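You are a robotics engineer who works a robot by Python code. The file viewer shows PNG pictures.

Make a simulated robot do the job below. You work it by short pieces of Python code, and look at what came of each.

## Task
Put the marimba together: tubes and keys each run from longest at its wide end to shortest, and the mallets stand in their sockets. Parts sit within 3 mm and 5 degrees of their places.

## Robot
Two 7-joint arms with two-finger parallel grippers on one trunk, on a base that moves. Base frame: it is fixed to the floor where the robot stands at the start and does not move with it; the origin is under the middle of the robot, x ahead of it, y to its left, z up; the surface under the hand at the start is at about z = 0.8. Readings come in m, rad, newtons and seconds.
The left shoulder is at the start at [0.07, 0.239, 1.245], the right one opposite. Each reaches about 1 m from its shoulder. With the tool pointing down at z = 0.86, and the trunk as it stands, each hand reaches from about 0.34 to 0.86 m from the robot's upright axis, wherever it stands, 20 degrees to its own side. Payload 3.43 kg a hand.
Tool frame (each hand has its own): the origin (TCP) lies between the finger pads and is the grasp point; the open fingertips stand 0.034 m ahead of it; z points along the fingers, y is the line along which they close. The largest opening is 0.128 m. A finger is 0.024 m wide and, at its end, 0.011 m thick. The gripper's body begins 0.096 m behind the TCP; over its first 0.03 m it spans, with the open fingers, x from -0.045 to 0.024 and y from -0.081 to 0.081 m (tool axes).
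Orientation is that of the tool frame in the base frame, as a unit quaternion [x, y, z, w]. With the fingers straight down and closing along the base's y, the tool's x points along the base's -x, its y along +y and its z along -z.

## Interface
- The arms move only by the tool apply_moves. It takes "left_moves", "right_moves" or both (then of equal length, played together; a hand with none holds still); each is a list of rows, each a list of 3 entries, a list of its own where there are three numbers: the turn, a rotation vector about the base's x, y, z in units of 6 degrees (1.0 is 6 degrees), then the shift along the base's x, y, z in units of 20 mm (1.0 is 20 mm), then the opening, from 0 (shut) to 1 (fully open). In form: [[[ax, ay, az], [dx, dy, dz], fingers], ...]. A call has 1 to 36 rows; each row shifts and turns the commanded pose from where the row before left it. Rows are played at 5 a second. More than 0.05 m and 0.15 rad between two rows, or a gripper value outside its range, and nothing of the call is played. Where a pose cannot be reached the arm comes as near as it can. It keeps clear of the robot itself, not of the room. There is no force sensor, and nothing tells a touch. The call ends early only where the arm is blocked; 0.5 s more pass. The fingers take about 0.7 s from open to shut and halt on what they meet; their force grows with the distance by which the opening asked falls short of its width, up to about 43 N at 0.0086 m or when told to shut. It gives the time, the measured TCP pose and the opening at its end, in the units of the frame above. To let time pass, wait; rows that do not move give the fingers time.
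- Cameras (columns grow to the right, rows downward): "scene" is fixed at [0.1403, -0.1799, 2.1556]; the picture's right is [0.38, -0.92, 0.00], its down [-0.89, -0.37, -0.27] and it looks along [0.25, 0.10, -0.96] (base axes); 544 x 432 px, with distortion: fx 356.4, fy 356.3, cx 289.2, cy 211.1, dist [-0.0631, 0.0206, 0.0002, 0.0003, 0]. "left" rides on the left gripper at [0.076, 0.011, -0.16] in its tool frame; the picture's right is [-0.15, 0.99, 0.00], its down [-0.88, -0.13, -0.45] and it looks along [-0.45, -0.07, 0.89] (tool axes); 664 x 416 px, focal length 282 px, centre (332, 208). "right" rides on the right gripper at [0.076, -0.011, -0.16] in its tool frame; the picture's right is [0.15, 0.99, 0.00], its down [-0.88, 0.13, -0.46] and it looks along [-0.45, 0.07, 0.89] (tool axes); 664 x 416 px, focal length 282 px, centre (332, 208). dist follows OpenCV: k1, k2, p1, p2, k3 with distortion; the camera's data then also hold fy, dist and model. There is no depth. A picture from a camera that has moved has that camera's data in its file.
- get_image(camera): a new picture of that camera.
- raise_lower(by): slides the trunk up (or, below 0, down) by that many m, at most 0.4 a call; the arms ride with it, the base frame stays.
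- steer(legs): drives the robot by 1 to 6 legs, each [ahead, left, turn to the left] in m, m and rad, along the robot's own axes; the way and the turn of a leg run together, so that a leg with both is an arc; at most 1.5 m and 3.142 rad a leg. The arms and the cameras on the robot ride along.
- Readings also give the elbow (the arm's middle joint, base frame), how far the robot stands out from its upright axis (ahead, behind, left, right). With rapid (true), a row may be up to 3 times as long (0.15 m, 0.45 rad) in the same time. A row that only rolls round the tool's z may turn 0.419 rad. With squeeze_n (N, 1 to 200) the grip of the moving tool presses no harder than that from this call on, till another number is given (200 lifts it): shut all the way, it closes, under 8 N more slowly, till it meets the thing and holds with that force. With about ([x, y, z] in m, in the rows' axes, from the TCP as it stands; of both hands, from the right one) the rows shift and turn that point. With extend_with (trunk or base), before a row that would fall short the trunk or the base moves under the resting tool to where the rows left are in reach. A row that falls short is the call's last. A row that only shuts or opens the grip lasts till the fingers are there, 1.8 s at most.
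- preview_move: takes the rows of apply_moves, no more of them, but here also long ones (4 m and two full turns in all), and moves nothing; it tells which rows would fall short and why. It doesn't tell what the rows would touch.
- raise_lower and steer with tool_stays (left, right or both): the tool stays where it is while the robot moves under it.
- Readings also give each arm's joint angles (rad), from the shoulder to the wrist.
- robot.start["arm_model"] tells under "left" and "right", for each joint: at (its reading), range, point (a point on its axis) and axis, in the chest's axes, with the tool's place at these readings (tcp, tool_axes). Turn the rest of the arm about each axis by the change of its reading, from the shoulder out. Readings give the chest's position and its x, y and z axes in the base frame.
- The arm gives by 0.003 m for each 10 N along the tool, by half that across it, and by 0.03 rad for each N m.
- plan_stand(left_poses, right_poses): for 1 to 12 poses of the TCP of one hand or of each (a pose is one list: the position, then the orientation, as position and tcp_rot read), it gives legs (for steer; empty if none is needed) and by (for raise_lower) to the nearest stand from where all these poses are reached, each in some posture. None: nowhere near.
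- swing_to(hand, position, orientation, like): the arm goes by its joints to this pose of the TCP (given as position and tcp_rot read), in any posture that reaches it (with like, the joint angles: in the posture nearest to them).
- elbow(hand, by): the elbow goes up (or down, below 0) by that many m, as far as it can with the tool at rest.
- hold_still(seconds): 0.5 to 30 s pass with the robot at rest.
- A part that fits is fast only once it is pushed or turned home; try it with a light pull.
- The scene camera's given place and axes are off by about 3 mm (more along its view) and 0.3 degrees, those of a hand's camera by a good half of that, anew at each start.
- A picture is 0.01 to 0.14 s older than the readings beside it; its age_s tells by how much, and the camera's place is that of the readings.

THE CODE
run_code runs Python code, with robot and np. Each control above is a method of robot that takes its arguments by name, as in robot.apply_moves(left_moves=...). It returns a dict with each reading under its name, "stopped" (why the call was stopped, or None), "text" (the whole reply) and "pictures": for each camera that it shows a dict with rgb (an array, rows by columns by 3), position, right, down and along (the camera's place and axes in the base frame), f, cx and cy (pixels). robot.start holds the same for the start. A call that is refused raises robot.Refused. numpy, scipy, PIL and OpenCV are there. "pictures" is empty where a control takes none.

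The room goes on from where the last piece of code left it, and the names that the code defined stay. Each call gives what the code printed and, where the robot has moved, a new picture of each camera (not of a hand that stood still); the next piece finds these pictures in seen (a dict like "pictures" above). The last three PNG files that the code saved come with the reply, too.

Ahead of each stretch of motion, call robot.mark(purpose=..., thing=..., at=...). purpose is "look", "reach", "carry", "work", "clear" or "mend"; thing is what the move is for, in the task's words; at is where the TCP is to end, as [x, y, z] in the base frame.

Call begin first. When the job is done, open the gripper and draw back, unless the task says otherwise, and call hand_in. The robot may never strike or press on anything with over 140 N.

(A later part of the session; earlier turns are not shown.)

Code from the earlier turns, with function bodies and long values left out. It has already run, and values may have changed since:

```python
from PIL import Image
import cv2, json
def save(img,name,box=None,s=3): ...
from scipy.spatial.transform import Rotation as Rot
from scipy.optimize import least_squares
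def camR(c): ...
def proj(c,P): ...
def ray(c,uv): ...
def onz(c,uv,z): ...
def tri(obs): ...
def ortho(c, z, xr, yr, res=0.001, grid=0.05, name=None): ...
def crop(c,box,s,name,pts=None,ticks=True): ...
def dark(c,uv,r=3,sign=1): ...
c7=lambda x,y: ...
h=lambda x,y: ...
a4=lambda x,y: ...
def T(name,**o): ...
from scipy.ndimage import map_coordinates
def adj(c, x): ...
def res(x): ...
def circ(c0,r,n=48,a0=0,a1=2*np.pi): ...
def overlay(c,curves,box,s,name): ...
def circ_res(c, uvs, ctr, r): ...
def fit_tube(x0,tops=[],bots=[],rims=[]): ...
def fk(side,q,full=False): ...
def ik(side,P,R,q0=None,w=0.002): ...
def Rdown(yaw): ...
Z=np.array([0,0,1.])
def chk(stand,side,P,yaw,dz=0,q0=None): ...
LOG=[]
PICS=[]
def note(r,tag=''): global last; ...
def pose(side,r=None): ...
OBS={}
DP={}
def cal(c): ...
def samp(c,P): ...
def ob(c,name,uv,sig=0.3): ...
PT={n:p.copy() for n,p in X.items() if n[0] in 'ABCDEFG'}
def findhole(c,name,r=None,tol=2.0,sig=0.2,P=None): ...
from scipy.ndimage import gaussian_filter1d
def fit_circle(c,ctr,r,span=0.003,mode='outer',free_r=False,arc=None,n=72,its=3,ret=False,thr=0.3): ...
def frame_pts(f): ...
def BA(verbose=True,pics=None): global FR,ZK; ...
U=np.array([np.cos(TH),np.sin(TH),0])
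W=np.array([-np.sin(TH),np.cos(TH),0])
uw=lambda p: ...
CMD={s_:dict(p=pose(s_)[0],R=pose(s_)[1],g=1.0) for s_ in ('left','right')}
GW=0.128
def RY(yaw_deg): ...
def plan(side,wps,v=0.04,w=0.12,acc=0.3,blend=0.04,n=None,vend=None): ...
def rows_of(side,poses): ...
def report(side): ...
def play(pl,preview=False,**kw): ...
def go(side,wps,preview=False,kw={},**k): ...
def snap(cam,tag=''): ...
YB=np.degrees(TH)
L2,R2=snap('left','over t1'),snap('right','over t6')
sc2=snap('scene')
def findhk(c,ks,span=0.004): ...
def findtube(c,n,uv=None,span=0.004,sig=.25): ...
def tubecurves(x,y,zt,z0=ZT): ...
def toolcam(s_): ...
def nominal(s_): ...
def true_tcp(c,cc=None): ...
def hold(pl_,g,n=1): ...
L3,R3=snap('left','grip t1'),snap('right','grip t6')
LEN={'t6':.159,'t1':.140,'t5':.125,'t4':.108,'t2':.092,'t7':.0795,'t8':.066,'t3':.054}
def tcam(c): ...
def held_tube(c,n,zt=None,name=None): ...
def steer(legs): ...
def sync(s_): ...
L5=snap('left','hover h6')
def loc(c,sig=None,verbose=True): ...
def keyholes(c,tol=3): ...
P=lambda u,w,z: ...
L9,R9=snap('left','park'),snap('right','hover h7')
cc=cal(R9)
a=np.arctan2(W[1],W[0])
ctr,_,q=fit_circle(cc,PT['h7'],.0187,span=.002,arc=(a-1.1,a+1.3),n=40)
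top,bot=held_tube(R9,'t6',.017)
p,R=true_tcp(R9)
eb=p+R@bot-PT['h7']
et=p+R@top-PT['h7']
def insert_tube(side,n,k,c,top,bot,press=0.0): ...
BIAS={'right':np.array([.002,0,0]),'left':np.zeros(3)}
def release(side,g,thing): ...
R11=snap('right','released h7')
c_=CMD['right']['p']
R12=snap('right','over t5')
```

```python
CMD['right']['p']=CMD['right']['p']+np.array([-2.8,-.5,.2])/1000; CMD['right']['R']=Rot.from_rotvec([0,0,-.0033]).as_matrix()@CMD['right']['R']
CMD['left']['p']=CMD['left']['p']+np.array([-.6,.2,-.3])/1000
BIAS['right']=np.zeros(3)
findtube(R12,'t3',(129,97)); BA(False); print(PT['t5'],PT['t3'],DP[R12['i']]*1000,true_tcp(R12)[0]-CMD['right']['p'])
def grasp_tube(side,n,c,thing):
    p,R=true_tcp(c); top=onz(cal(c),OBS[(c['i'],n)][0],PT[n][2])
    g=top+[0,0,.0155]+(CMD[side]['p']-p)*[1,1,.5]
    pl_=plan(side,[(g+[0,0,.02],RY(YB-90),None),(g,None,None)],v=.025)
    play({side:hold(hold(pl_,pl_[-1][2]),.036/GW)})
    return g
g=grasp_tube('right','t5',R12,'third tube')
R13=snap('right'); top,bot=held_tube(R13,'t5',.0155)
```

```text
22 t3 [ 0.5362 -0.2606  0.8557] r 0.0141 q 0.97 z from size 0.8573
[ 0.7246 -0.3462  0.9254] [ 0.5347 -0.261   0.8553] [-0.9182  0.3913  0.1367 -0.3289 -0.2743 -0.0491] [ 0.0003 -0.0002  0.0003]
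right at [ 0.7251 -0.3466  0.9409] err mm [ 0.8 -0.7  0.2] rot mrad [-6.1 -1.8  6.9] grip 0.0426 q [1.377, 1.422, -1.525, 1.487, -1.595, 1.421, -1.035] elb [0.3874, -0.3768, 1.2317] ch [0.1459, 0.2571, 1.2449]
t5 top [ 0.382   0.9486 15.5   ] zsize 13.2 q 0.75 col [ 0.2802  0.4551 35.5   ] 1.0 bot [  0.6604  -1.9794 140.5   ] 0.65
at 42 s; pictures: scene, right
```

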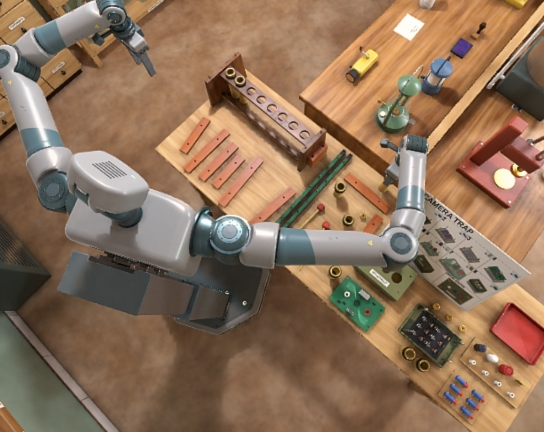

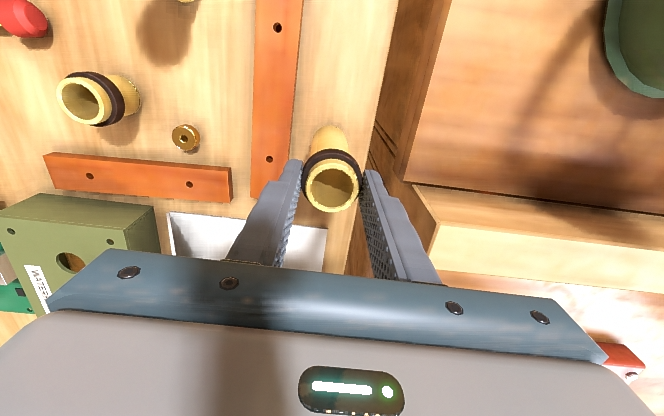

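```python
def carry_tube(n,k,thing,via=None):
    L=LEN[n]+.0155; H=PT['h%d'%k]; robot.mark(purpose='carry',thing=thing,at=(H+[0,0,.036]).tolist())
    c_=CMD['right']['p']; hov=H+[0,0,L+.012]; zc=0.995+L
    wps=via or [(c_+[0,0,.07],None,None),(P(min(c_@U,.74),.12,zc),None,None),(P(.70,min(.29,H@W-.01),zc),None,None),(hov,RY(YB-90),None)]
    go('right',wps[:-1]+[(hov,RY(YB-90),None)],blend=.06)
    c=snap('right','hover h%d'%k); print(keyholes(c)); return c
R14=carry_tube('t5',5,'third tube')
top,bot=held_tube(R14,'t5',.0155,name='b.png'); findhk(R14,[3,2])
overlay(cal(R14),[circ(PT['h%d'%k],.0186) for k in range(0,6)],(220,0,460,280),4,'a.png')
```

```text
right at [0.8447 0.2761 1.1017] err mm [-0.1  0.8 -0.7] rot mrad [-1.6 -1.1  5.3] grip 0.0426 q [1.689, 0.297, -1.496, 1.286, -1.496, 1.703, -0.101] elb [0.668, -0.0122, 1.2963] ch [0.1481, 0.2589, 1.2402]
['A0', 'A1', 'B0', 'B1', 'C0', 'C1', 'D0', 'D1', 'E0', 'E1']
t5 top [ 0.2314  0.957  15.5   ] zsize 12.7 q 0.78 col [ 0.3427  0.4396 35.5   ] 0.98 bot [  2.2173  -1.5867 140.5   ] 0.8
h 3 [1.5 1.1 0. ] 0.0186 0.89
h 2 [1.5 1.1 0. ] 0.0186 0.86
at 47 s; pictures: scene, right, b.png, a.png
```

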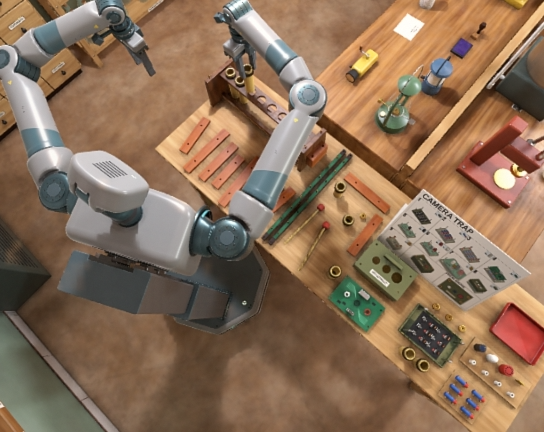

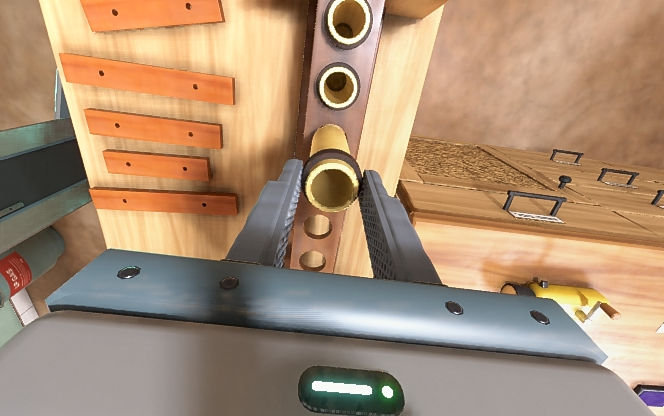

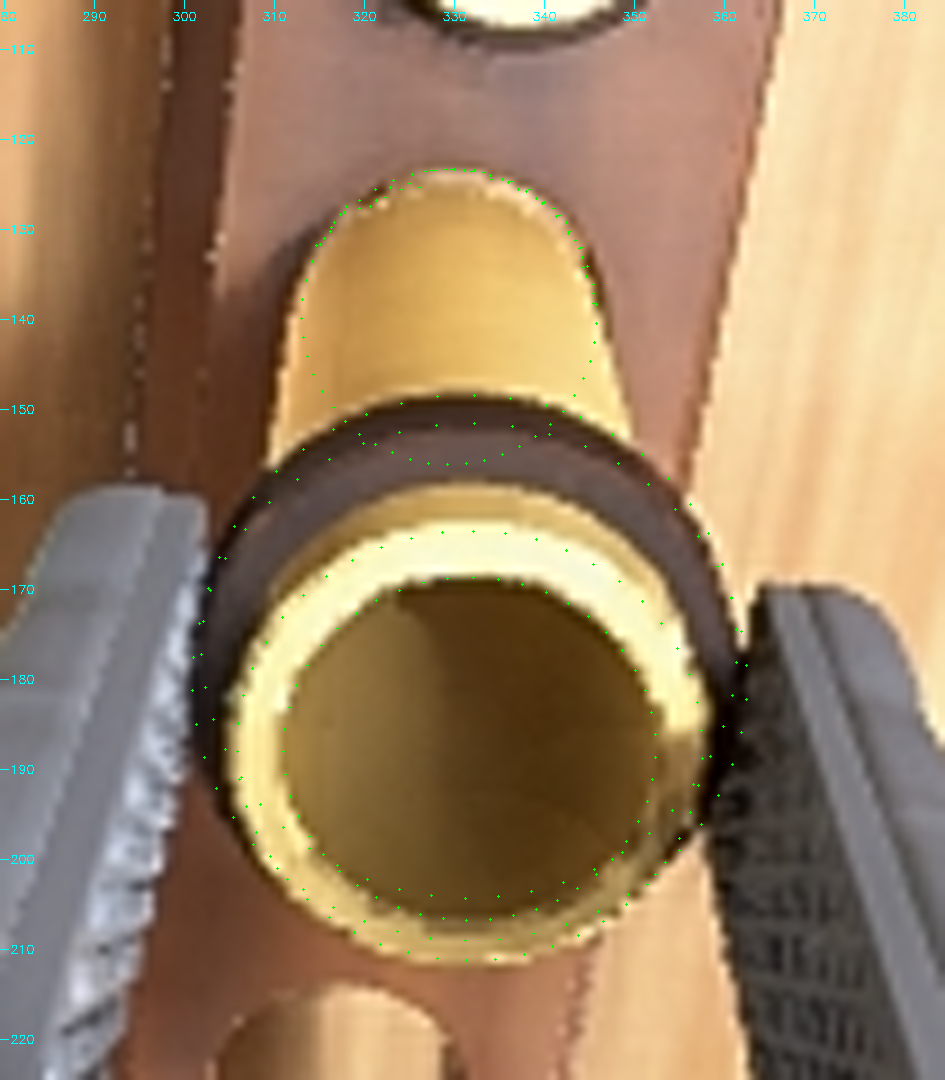

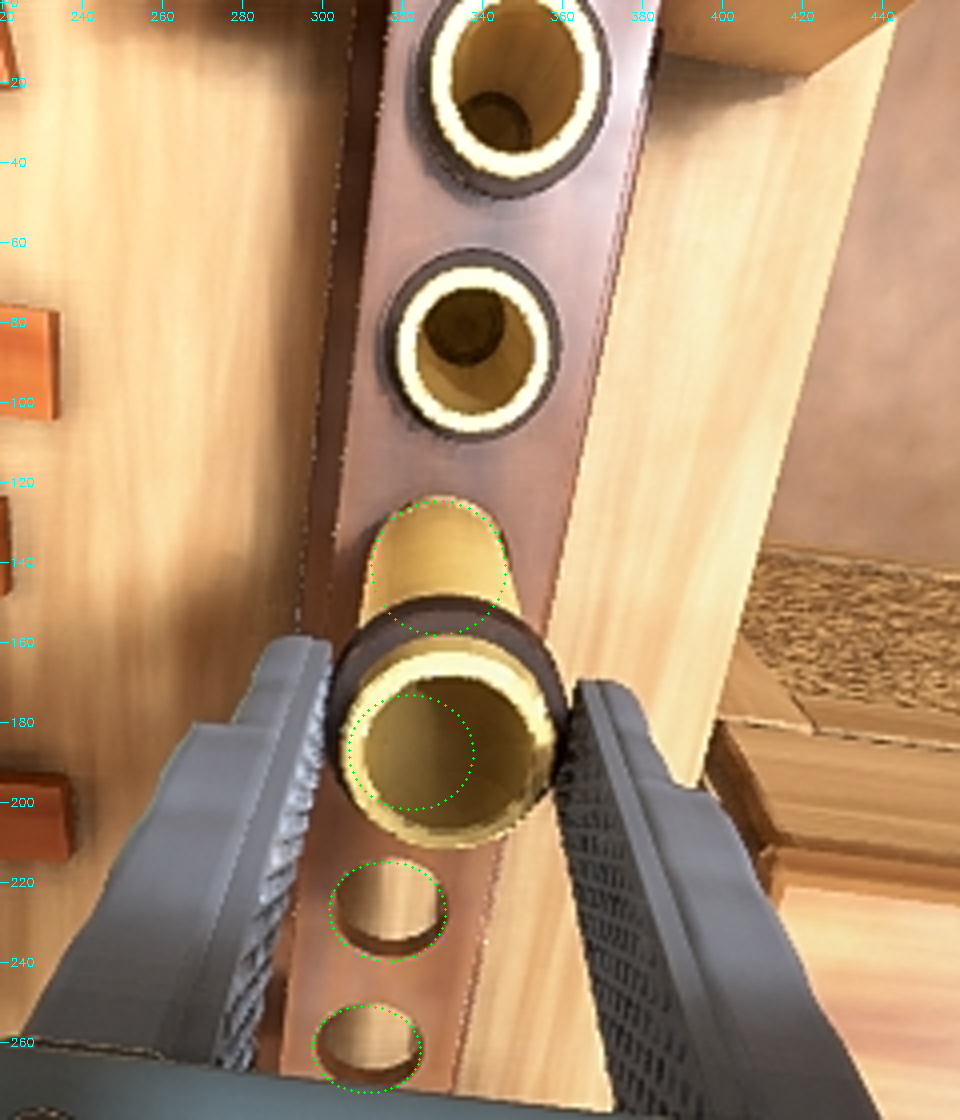

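```python
def chroma(rgb):
    f=rgb.astype(np.float32); return (f[...,1]-f[...,2])/(f.sum(-1)+20)
def tube_bottom(c,n,top,name=None):
    tc=tcam(c); ch=chroma(c['rgb']); L=LEN[n]; x=top[:2].copy()
    def hull(x):
        pts=np.vstack([proj(tc,circ(np.r_[x,top[2]+L],.0175,180)),proj(tc,circ(top+[0,0,.02],.0175,180))]).astype(np.float32)
        return cv2.convexHull(pts)
    colm=cv2.convexHull(np.vstack([proj(tc,circ(top+[0,0,z],.0240,90)) for z in (0,.02)]).astype(np.float32))
    for it in range(3):
        hl=hull(x)[:,0].astype(float); hl=np.vstack([hl,hl[:1]]); s=np.r_[0,np.cumsum(np.linalg.norm(np.diff(hl,axis=0),axis=1))]
        ss=np.arange(0,s[-1],1.0); Q=np.stack([np.interp(ss,s,hl[:,k]) for k in (0,1)],1)
        Tn=np.roll(Q,-1,0)-np.roll(Q,1,0); N=np.stack([Tn[:,1],-Tn[:,0]],1); N/=np.linalg.norm(N,axis=1)[:,None]
        if ((Q-Q.mean(0))*N).sum()<0: N=-N
        keep=np.array([cv2.pointPolygonTest(colm,(float(a),float(b)),False)<0 for a,b in Q]); Q,N=Q[keep],N[keep]
        t=np.arange(-4+it,4.01-it,.2); S_=Q[:,None]+N[:,None]*t[None,:,None]
        I=map_coordinates(ch,[S_[...,1],S_[...,0]],order=1); g=-gaussian_filter1d(I,3,axis=1,order=1,mode='nearest'); j=g.argmax(1)
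        E=S_[np.arange(len(Q)),j]; w=np.clip(g.max(1)/np.median(g.max(1)),0,1)
        def f(x):
            hh=hull(x); return w*np.array([cv2.pointPolygonTest(hh,(float(a),float(b)),True) for a,b in E])/.4
        s_=least_squares(f,x,loss='cauchy',diff_step=None,x_scale=1e-3,jac=lambda x:np.stack([(f(x+d)-f(x-d))/4e-4 for d in np.eye(2)*2e-4],1)); x=s_.x
    bot=np.r_[x,top[2]+L]; print('bottom',bot*1000,'mean out px',round(float(-np.median(s_.fun)*.4),2),'q',np.mean(np.abs(s_.fun)<1.5).round(2))
    if name:
        box=(290,110,375,195);sc_=10; im=crop(c,box,sc_,name)
        for u,v in E: cv2.circle(im,(int((u-box[0]+.5)*sc_),int((v-box[1]+.5)*sc_)),2,(255,0,0),-1)
        cv2.polylines(im,[((hull(x)[:,0]-box[:2]+.5)*sc_).astype(np.int32)],True,(0,255,0),1); Image.fromarray(im).save(name)
    return bot
tube_bottom(R13,'t5',top); bot=tube_bottom(R14,'t5',top,'a.png'); tube_bottom(R9,'t6',np.array([-.0008,.0007,.017])); tube_bottom(L5,'t1',np.array([.0005,-.0003,.0155]))
loc(R14); p,R=true_tcp(R14); print((p+R@bot-PT['h5'])*1000,(p+R@top-PT['h5'])*1000)
```

```text
bottom [  0.9547  -1.6095 140.5   ] mean out px 0.29 q 0.68
bottom [  3.0124  -0.4368 140.5   ] mean out px 0.03 q 0.87
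bottom [ -2.3101   0.0863 176.    ] mean out px -0.13 q 0.52
bottom [  0.9134  -0.1861 155.5   ] mean out px 0.02 q 0.88
loc [-0.6  0.8  0.7 -1.  -0.6  1.3] n 12 rms 0.12 {}
[ 1.6131  3.659  10.6098] [  1.9097   0.6097 135.6121]
at 47 s; pictures: a.png
```

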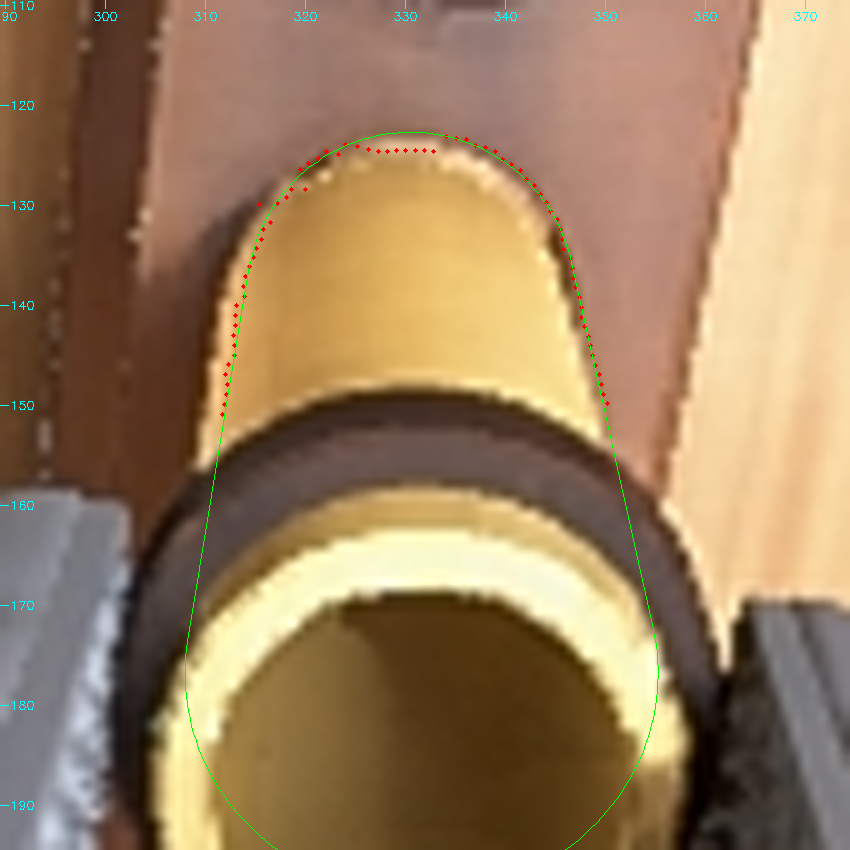

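```python
bot=np.array([.00055,-.00195,.1405]); p1=insert_tube('right','t5',5,R14,top,bot)
```

```text
eb [-0.6403  1.8495 10.6088] et [  1.9097   0.6097 135.6121]
right at [0.8465 0.2723 1.0849] err mm [ 1.1 -1.2  0.1] rot mrad [-1.6 -1.1  5.3] grip 0.0426 q [1.667, 0.305, -1.504, 1.3, -1.511, 1.682, -0.101] elb [0.6676, -0.018, 1.282] ch [0.1481, 0.2588, 1.2402]
t5 top [ 0.1923  1.0039 15.5   ] zsize 12.2 q 0.78 col [ 0.3501  0.4756 35.5   ] 0.98 bot [  1.9203  -2.3379 140.5   ] 0.65
right at [0.8429 0.2734 0.9859] err mm [ 0.  -1.3 -1.4] rot mrad [-0.5 -2.8  4.1] grip 0.0426 q [1.538, 0.316, -1.569, 1.337, -1.607, 1.552, -0.08] elb [0.6675, -0.0222, 1.2318] ch [0.1463, 0.2582, 1.2466]
t5 top [-0.2838  1.1316 15.5   ] zsize 7.9 q 0.74 col [ 0.3984  0.4946 35.5   ] 0.95 bot [ -1.5225   2.8654 140.5   ] 0.52
at 51 s; pictures: scene, right
```

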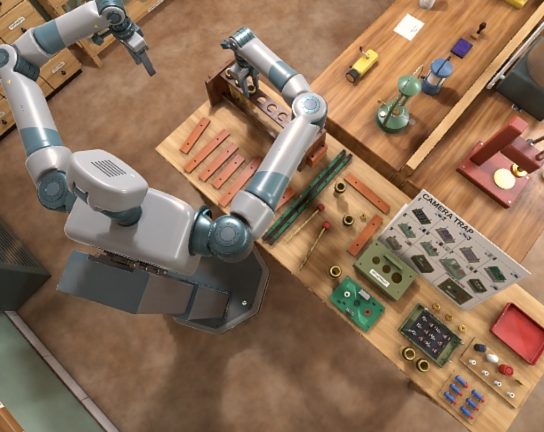

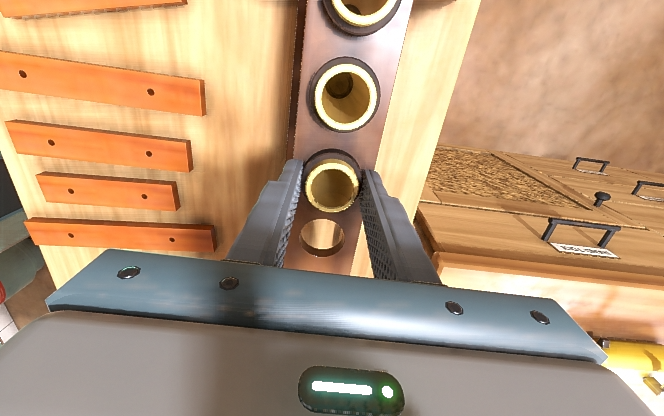

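```python
release('right',.062,'third tube')
def reach_tube(n,thing,preview=False,via=None):
    robot.mark(purpose='reach',thing=thing,at=(PT[n]+[0,0,.016]).tolist())
    c_=CMD['right']['p']; t=PT[n]; d=c_-t; d[2]=0; d/=np.linalg.norm(d)
    wps=[(c_+[0,0,.07],None,None)]+(via or [(np.r_[(t+d*.12)[:2],max(1.05,t[2]+.12)],None,None)])+[(t+[0,0,.07],None,None)]
    go('right',wps,blend=.05,preview=preview)
    if not preview:
        c=snap('right','over '+n); findtube(c,n); print(keyholes(c)); return c
reach_tube('t4','fourth tube',True)
```

```text
right at [0.8434 0.2753 0.9856] err mm [ 0.5  0.6 -1.7] rot mrad [-3.3 -2.3  4.1] grip 0.0617 q [1.536, 0.312, -1.571, 1.333, -1.609, 1.552, -0.08] elb [0.6672, -0.0178, 1.232] ch [0.1462, 0.2585, 1.2464]
25 right hand would fall short: row 16, 17, 18, 19, 20, 21, 22, 23, 24 (row 16: joint 4 at its end (1 is at the shoulder); short by 0.04 m and 0.0 rad; another posture of the arm reaches the last pose; with extend_with the robot looks for a place from which the rows are in reach)
at 51 s; pictures: scene, right
```

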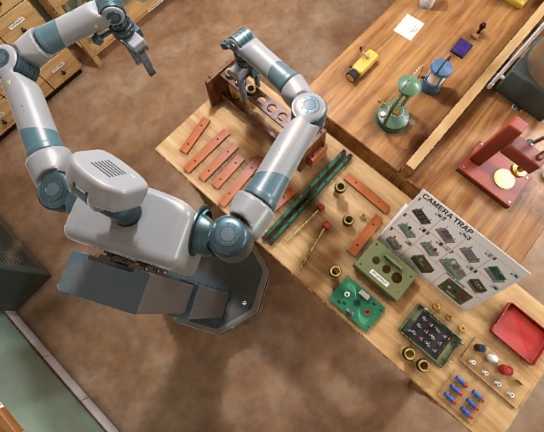

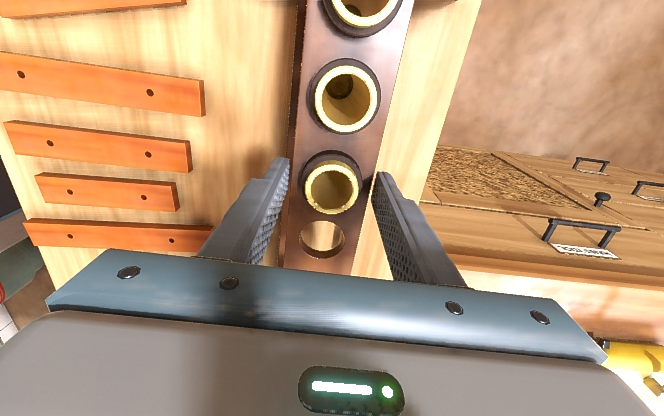

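```python
via4=[([0.60,-0.12,1.06],None,None),([0.42,-0.28,1.03],None,None)]
reach_tube('t4','fourth tube',True,via4)
st=(0.139,0.256,0.125)
for z in (.92,.98,1.05,1.1): print(chk(st,'right',np.r_[PT['t4'][:2],z],YB-90))
for n in ('t7','t8'): print(chk(st,'right',PT[n]+[0,0,.016],YB-90))
```

```text
26 every row is in reach
(array([ 1.5599,  2.3484, -1.9037,  2.4523, -1.8321,  1.3549, -0.9665]), np.float64(4.194473780704991e-05))
(array([ 1.5768,  2.3804, -1.6835,  2.4849, -1.6588,  1.5124, -0.9906]), np.float64(3.4009057262619504e-05))
(array([ 1.6044,  2.3721, -1.4234,  2.4811, -1.4495,  1.6987, -0.9833]), np.float64(2.6376986464870516e-05))
(array([ 1.6089,  2.3385, -1.2392,  2.4509, -1.305 ,  1.8217, -0.9568]), np.float64(2.25892058671107e-05))
(array([ 1.7465,  2.3701, -1.8239,  1.2644, -1.6563,  1.4119, -2.1805]), np.float64(2.739411726249202e-05))
(array([ 1.8427,  2.2261, -1.8552,  0.8634, -1.6576,  1.4149, -2.43  ]), np.float64(5.721993269429751e-05))
at 51 s; pictures: scene
```

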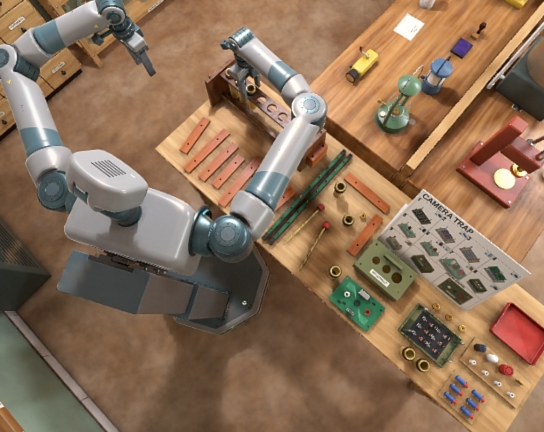

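```python
R15=reach_tube('t4','fourth tube',False,via4); BA(False); print(PT['t4'],true_tcp(R15)[0]-CMD['right']['p'])
overlay(cal(R15),tubecurves(*PT['t4']),(260,90,410,220),7,'a.png')
```

```text
right at [ 0.3253 -0.2809  0.9766] err mm [-0.2 -1.5 -1.3] rot mrad [-0.5 -2.8  4.1] grip 0.0617 q [1.632, 2.409, -1.689, 2.487, -1.662, 1.557, -1.019] elb [-0.012, -0.315, 1.2208] ch [0.143, 0.2567, 1.242]
27 t4 [ 0.3247 -0.2776  0.9079] r 0.0126 q 0.33 z from size 0.8819
['G1', 'H0', 'H1']
[ 0.3259 -0.2794  0.9079] [ 0.0009 -0.0008 -0.0002]
at 58 s; pictures: scene, right, a.png
```

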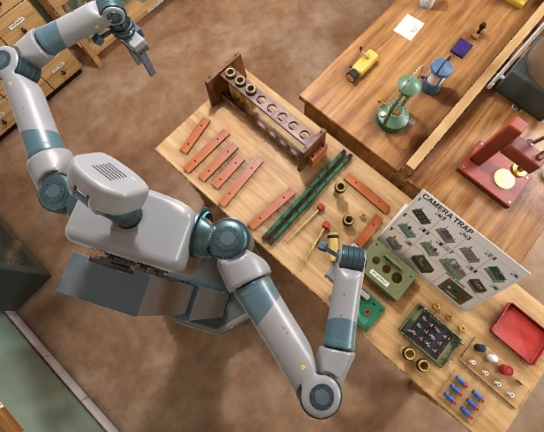

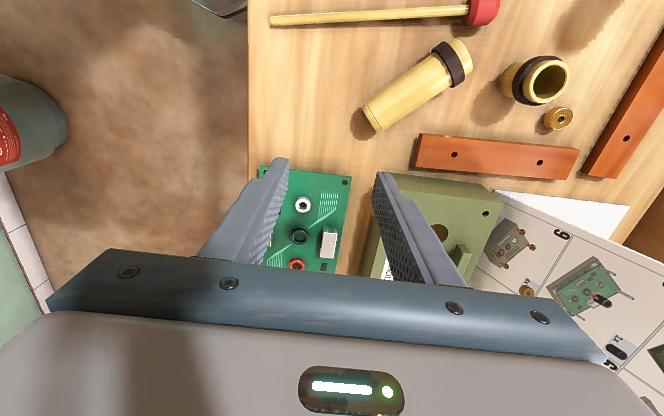

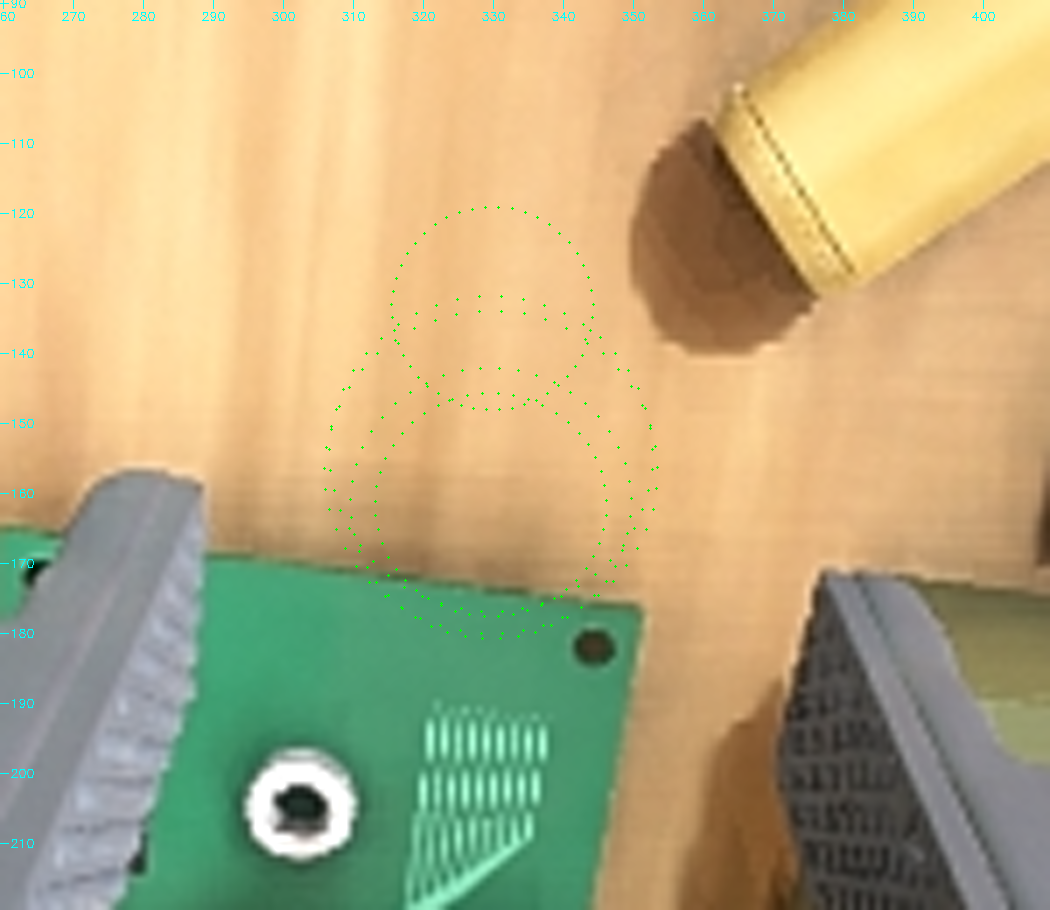

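```python
print(LOG[-1][1]['text']); print(LOG[-2][1]['time_s'])
sc3=snap('scene')
A=sc2['rgb'][150:340,250:450];B=sc3['rgb'][150:340,250:450]
Image.fromarray(cv2.resize(np.hstack([A,B]),None,fx=4,fy=4,interpolation=cv2.INTER_CUBIC)).save('a.png')
crop(R15,(240,0,664,260),3.5,'b.png',pts=[proj(cal(R15),PT['t3'])])
ortho(cal(R15),0.82,(0.25,0.6),(-0.42,-0.12),0.0003,0.05,'c.png')
```

```text
time_s: 57.7
left_position: [0.7096, 0.6137, 1.1201]
left_tcp_rot: [0.174, 0.985, 0.001, 0.002]
left_grip_width: 0.0624
left_joint angles: [1.717, 0.815, -1.477, 1.733, -1.44, 1.751, -2.684]
left_elbow: [0.4547, 0.8314, 1.2926]
right_position: [0.3253, -0.2809, 0.9766]
right_tcp_rot: [0.818, 0.576, 0.001, 0.001]
right_grip_width: 0.0617
right_joint angles: [1.632, 2.409, -1.689, 2.487, -1.662, 1.557, -1.019]
right_elbow: [-0.012, -0.315, 1.2208]
right joints allow a turn about the tool's z of: [4.014, -1.92]
trunk travel left (down, up): [-0.723, 0.217]
robot x, y, heading: [0.1368, 0.2552, 0.124]
stands out: [0.663, 0.299, 0.604, 0.63]
chest position: [0.143, 0.2567, 1.242]
chest axes: [[0.9921, 0.1255, -0.0018], [-0.1255, 0.9921, 0.0006], [0.0018, -0.0003, 1.0]]
51.4
at 58 s; pictures: a.png, b.png, c.png
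```

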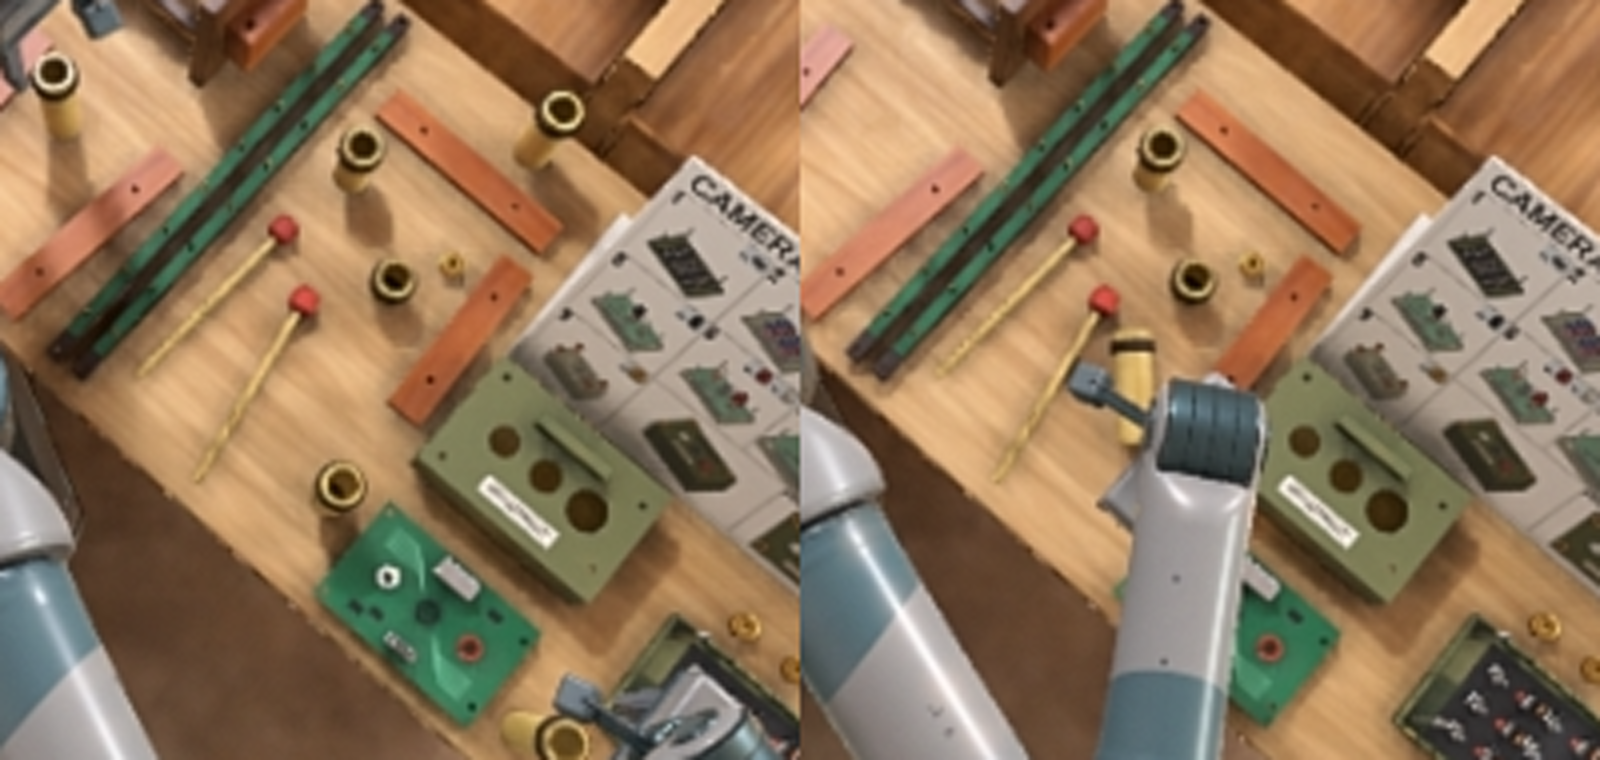

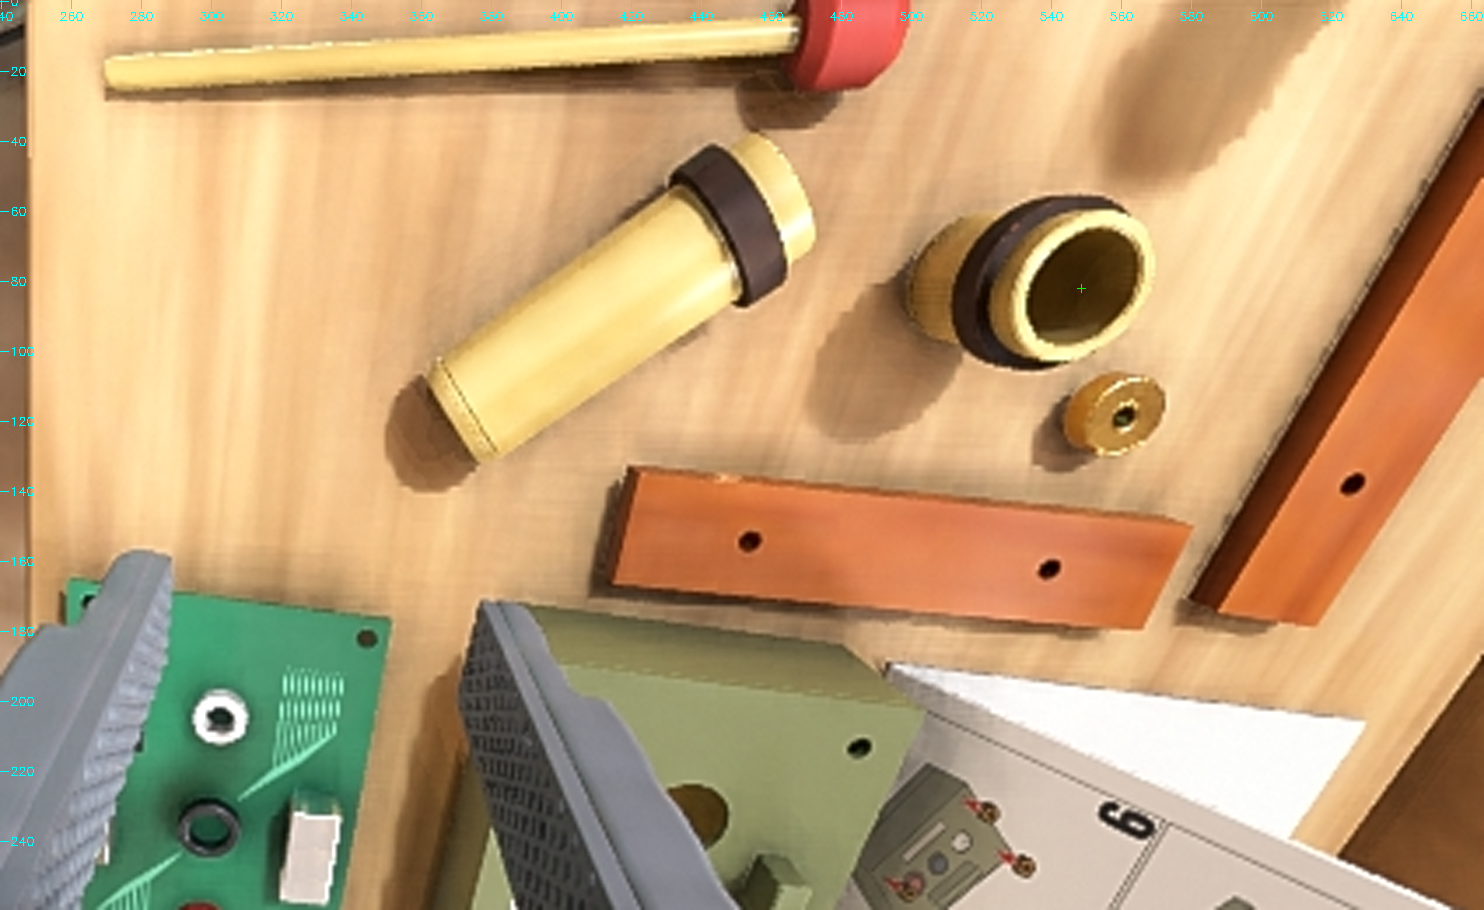

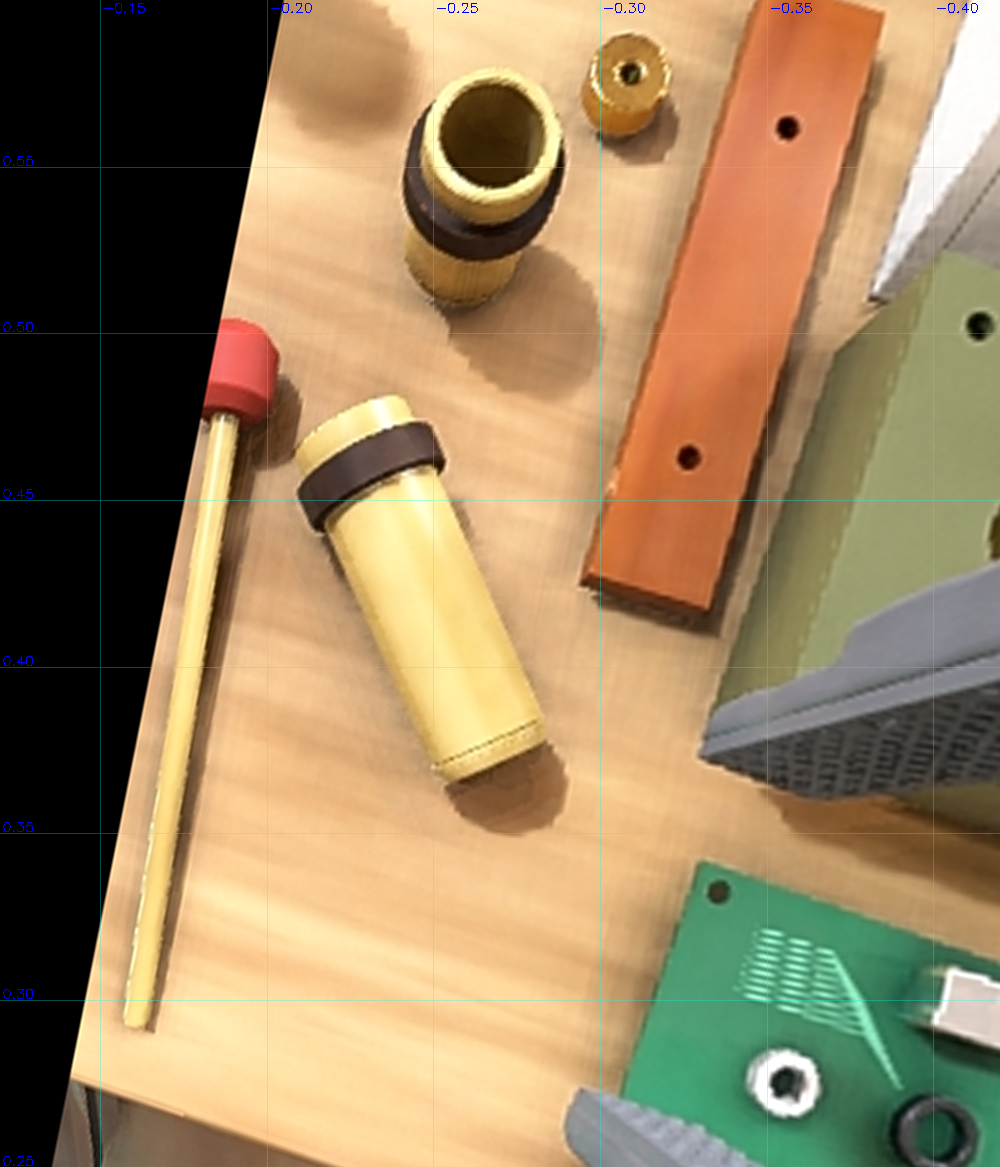

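```python
OBS.pop((R15['i'],'t4'),None)
crop(R3,(290,165,490,290),7,'a.png'); crop(R2,(290,145,490,290),7,'b.png'); crop(sc3,(392,295,470,375),14,'c.png')
```

```text
at 58 s; pictures: a.png, b.png, c.png
```

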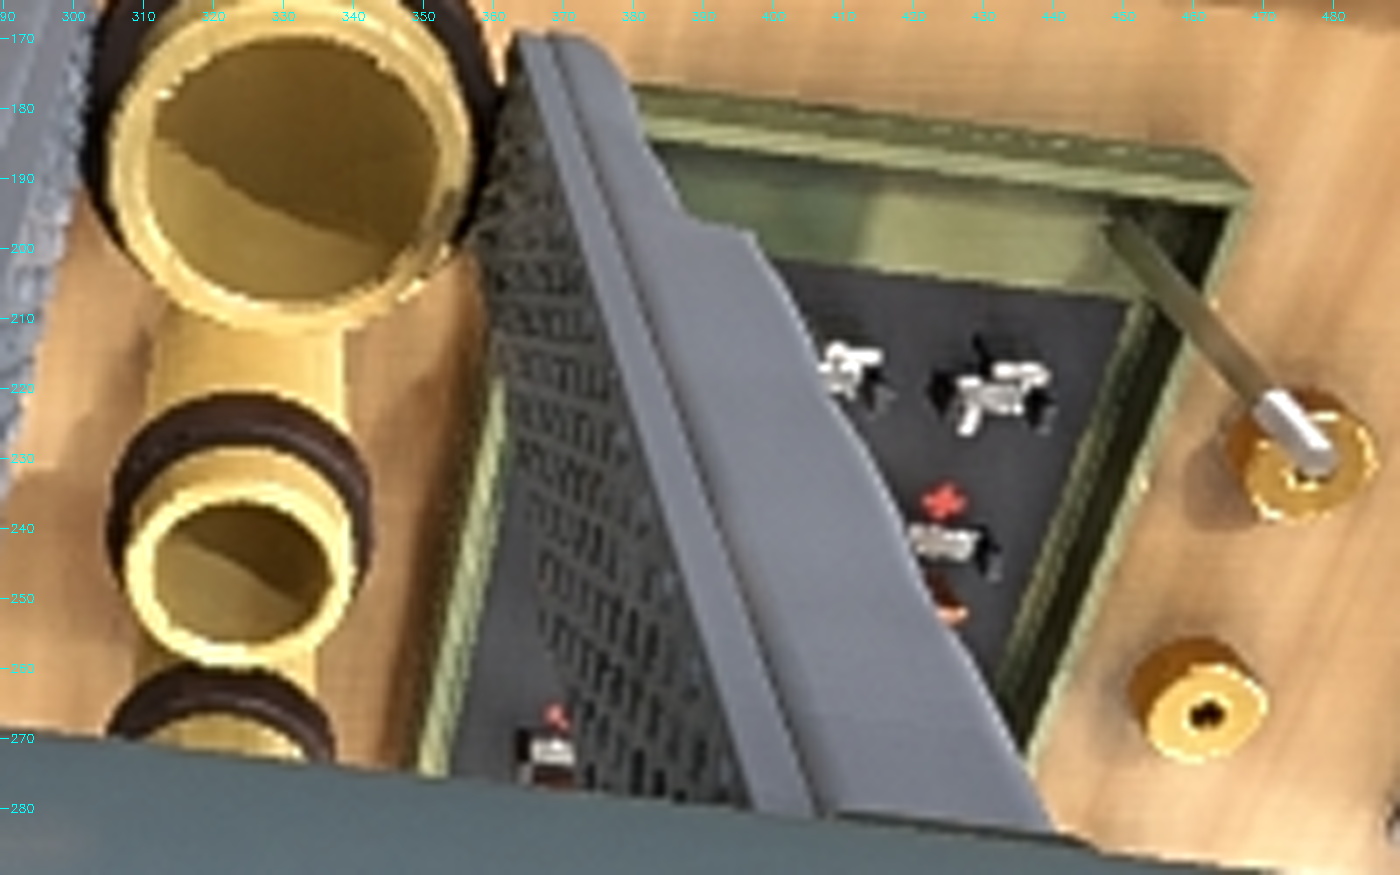

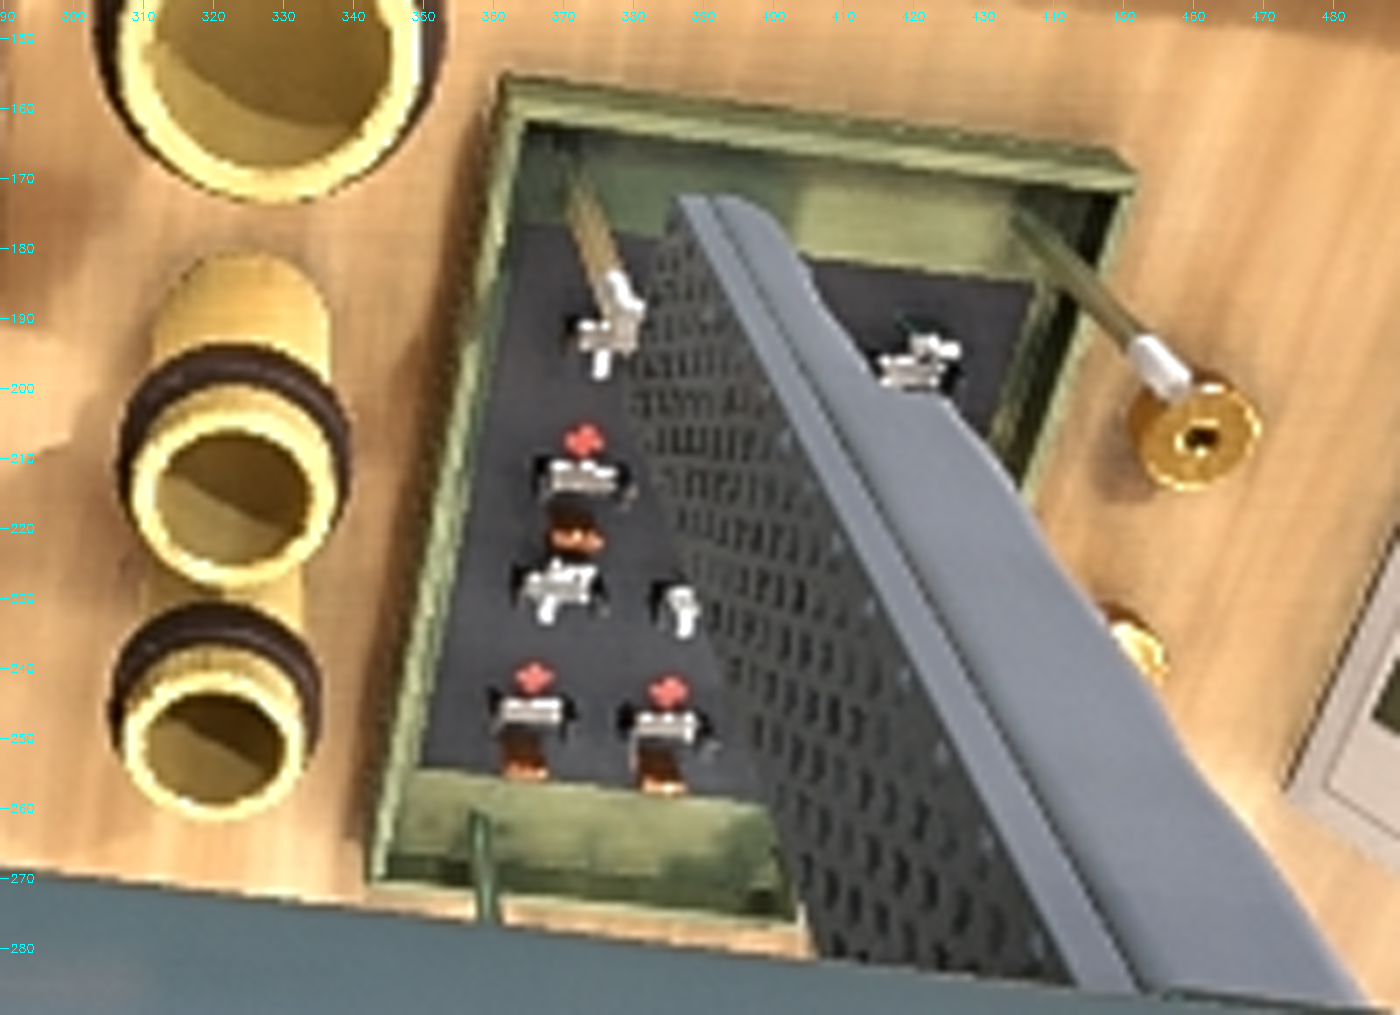

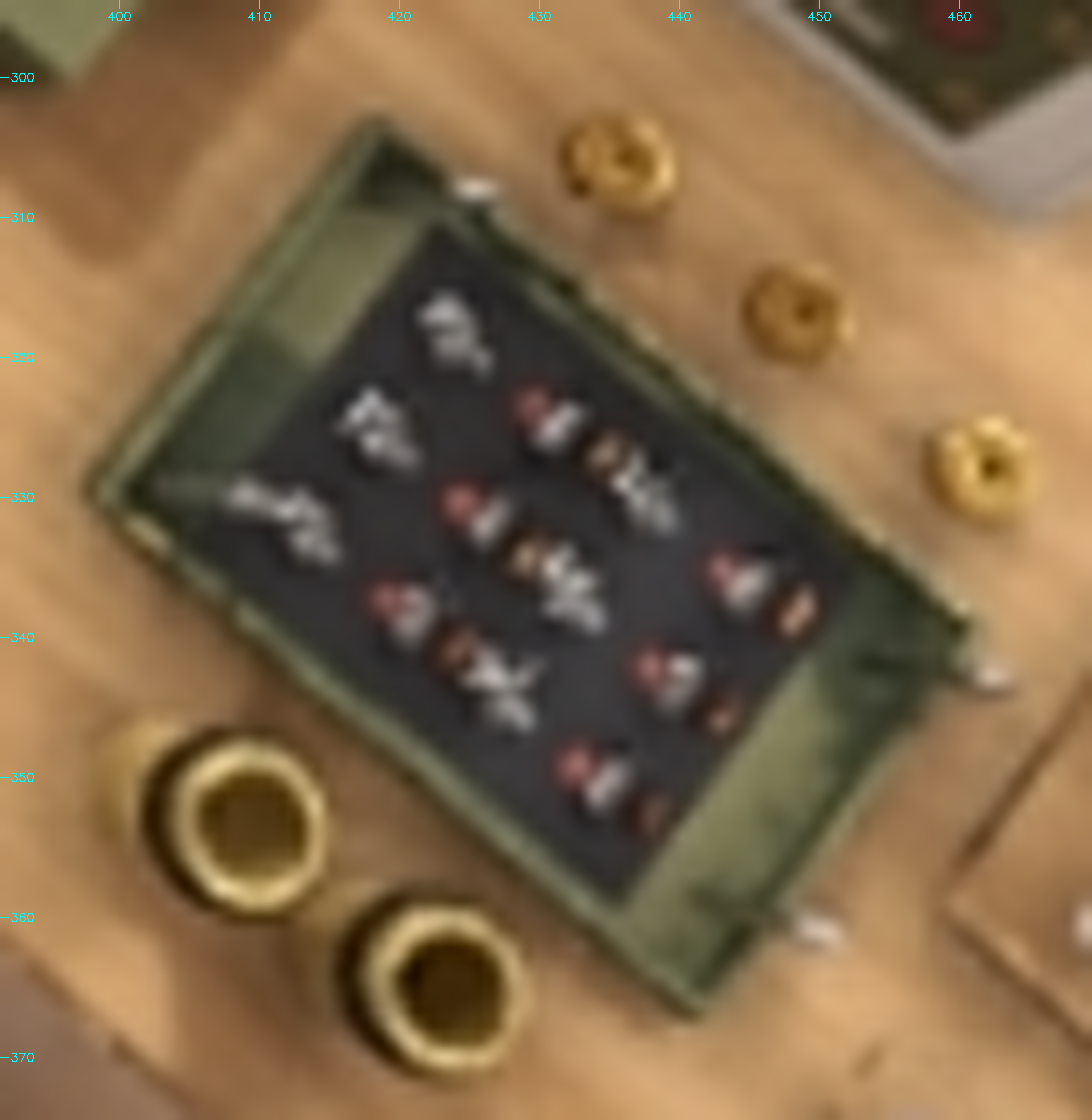

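```python
cs=cal(sc3)
for nm,o in (('post1',[(cal(R2),(379,188.5)),(cs,(409.3,330))]),('post2',[(cal(R2),(457,199)),(cal(R3),(477.5,230)),(cs,(426,308))]),('corner',[(cal(R2),(452,170)),(cal(R3),(468,191)),(cs,(418.5,303))]),('c3',[(cal(R2),(342,270)),(cs,(441,367))])):
    p,e=tri(o); print(nm,uw(p),e)
print(uw(onz(cs,(450.3,361.3),.885)),uw(PT['t7']),uw(PT['t8']))
```

```text
post1 [ 0.4222 -0.4699  0.8956] [[-0.5, 0.1], [0.0, -0.2]]
post2 [ 0.5198 -0.4723  0.8875] [[0.6, -0.3], [0.6, -0.9], [0.2, 0.5]]
corner [ 0.534  -0.4578  0.8195] [[-0.3, -0.5], [0.1, 0.5], [0.0, -0.1]]
c3 [ 0.4124 -0.6543  0.8183] [[-0.0, -0.0], [-0.0, -0.0]]
[ 0.4372 -0.6407  0.885 ] [ 0.365  -0.5229  0.8795] [ 0.3692 -0.5875  0.8661]
at 58 s; pictures: none, as the robot has not moved
```

```python
robot.mark(purpose='reach',thing='sixth tube',at=(PT['t7']+[0,0,.016]).tolist())
go('right',[(PT['t7']+W*.09+Z*.125,None,None),(PT['t7']+Z*.075,None,None)],v=.033,blend=.05)
R16=snap('right','over t7'); findtube(R16,'t7'); findtube(R16,'t8'); BA(False); print(PT['t7'],PT['t8'],true_tcp(R16)[0]-CMD['right']['p'])
overlay(cal(R16),tubecurves(*PT['t7'])+tubecurves(*PT['t8']),(260,100,410,260),6,'a.png')
```

```text
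right at [ 0.1658 -0.6153  0.9542] err mm [ 0.9  0.7 -0.3] rot mrad [ 2.3 -3.3  4.1] grip 0.0617 q [1.653, 2.388, -1.686, 1.306, -1.607, 1.496, -2.178] elb [-0.0061, -0.3232, 1.2176] ch [0.1427, 0.2557, 1.2438]
29 t7 [ 0.1651 -0.6166  0.8795] r 0.0142 q 0.92 z from size 0.8821
29 t8 [ 0.1469 -0.6788  0.8661] r 0.0144 q 0.93 z from size 0.8726
[ 0.1649 -0.6164  0.8791] [ 0.1467 -0.6786  0.8657] [ 0.0021  0.0008 -0.0005]
at 62 s; pictures: scene, right, a.png
```

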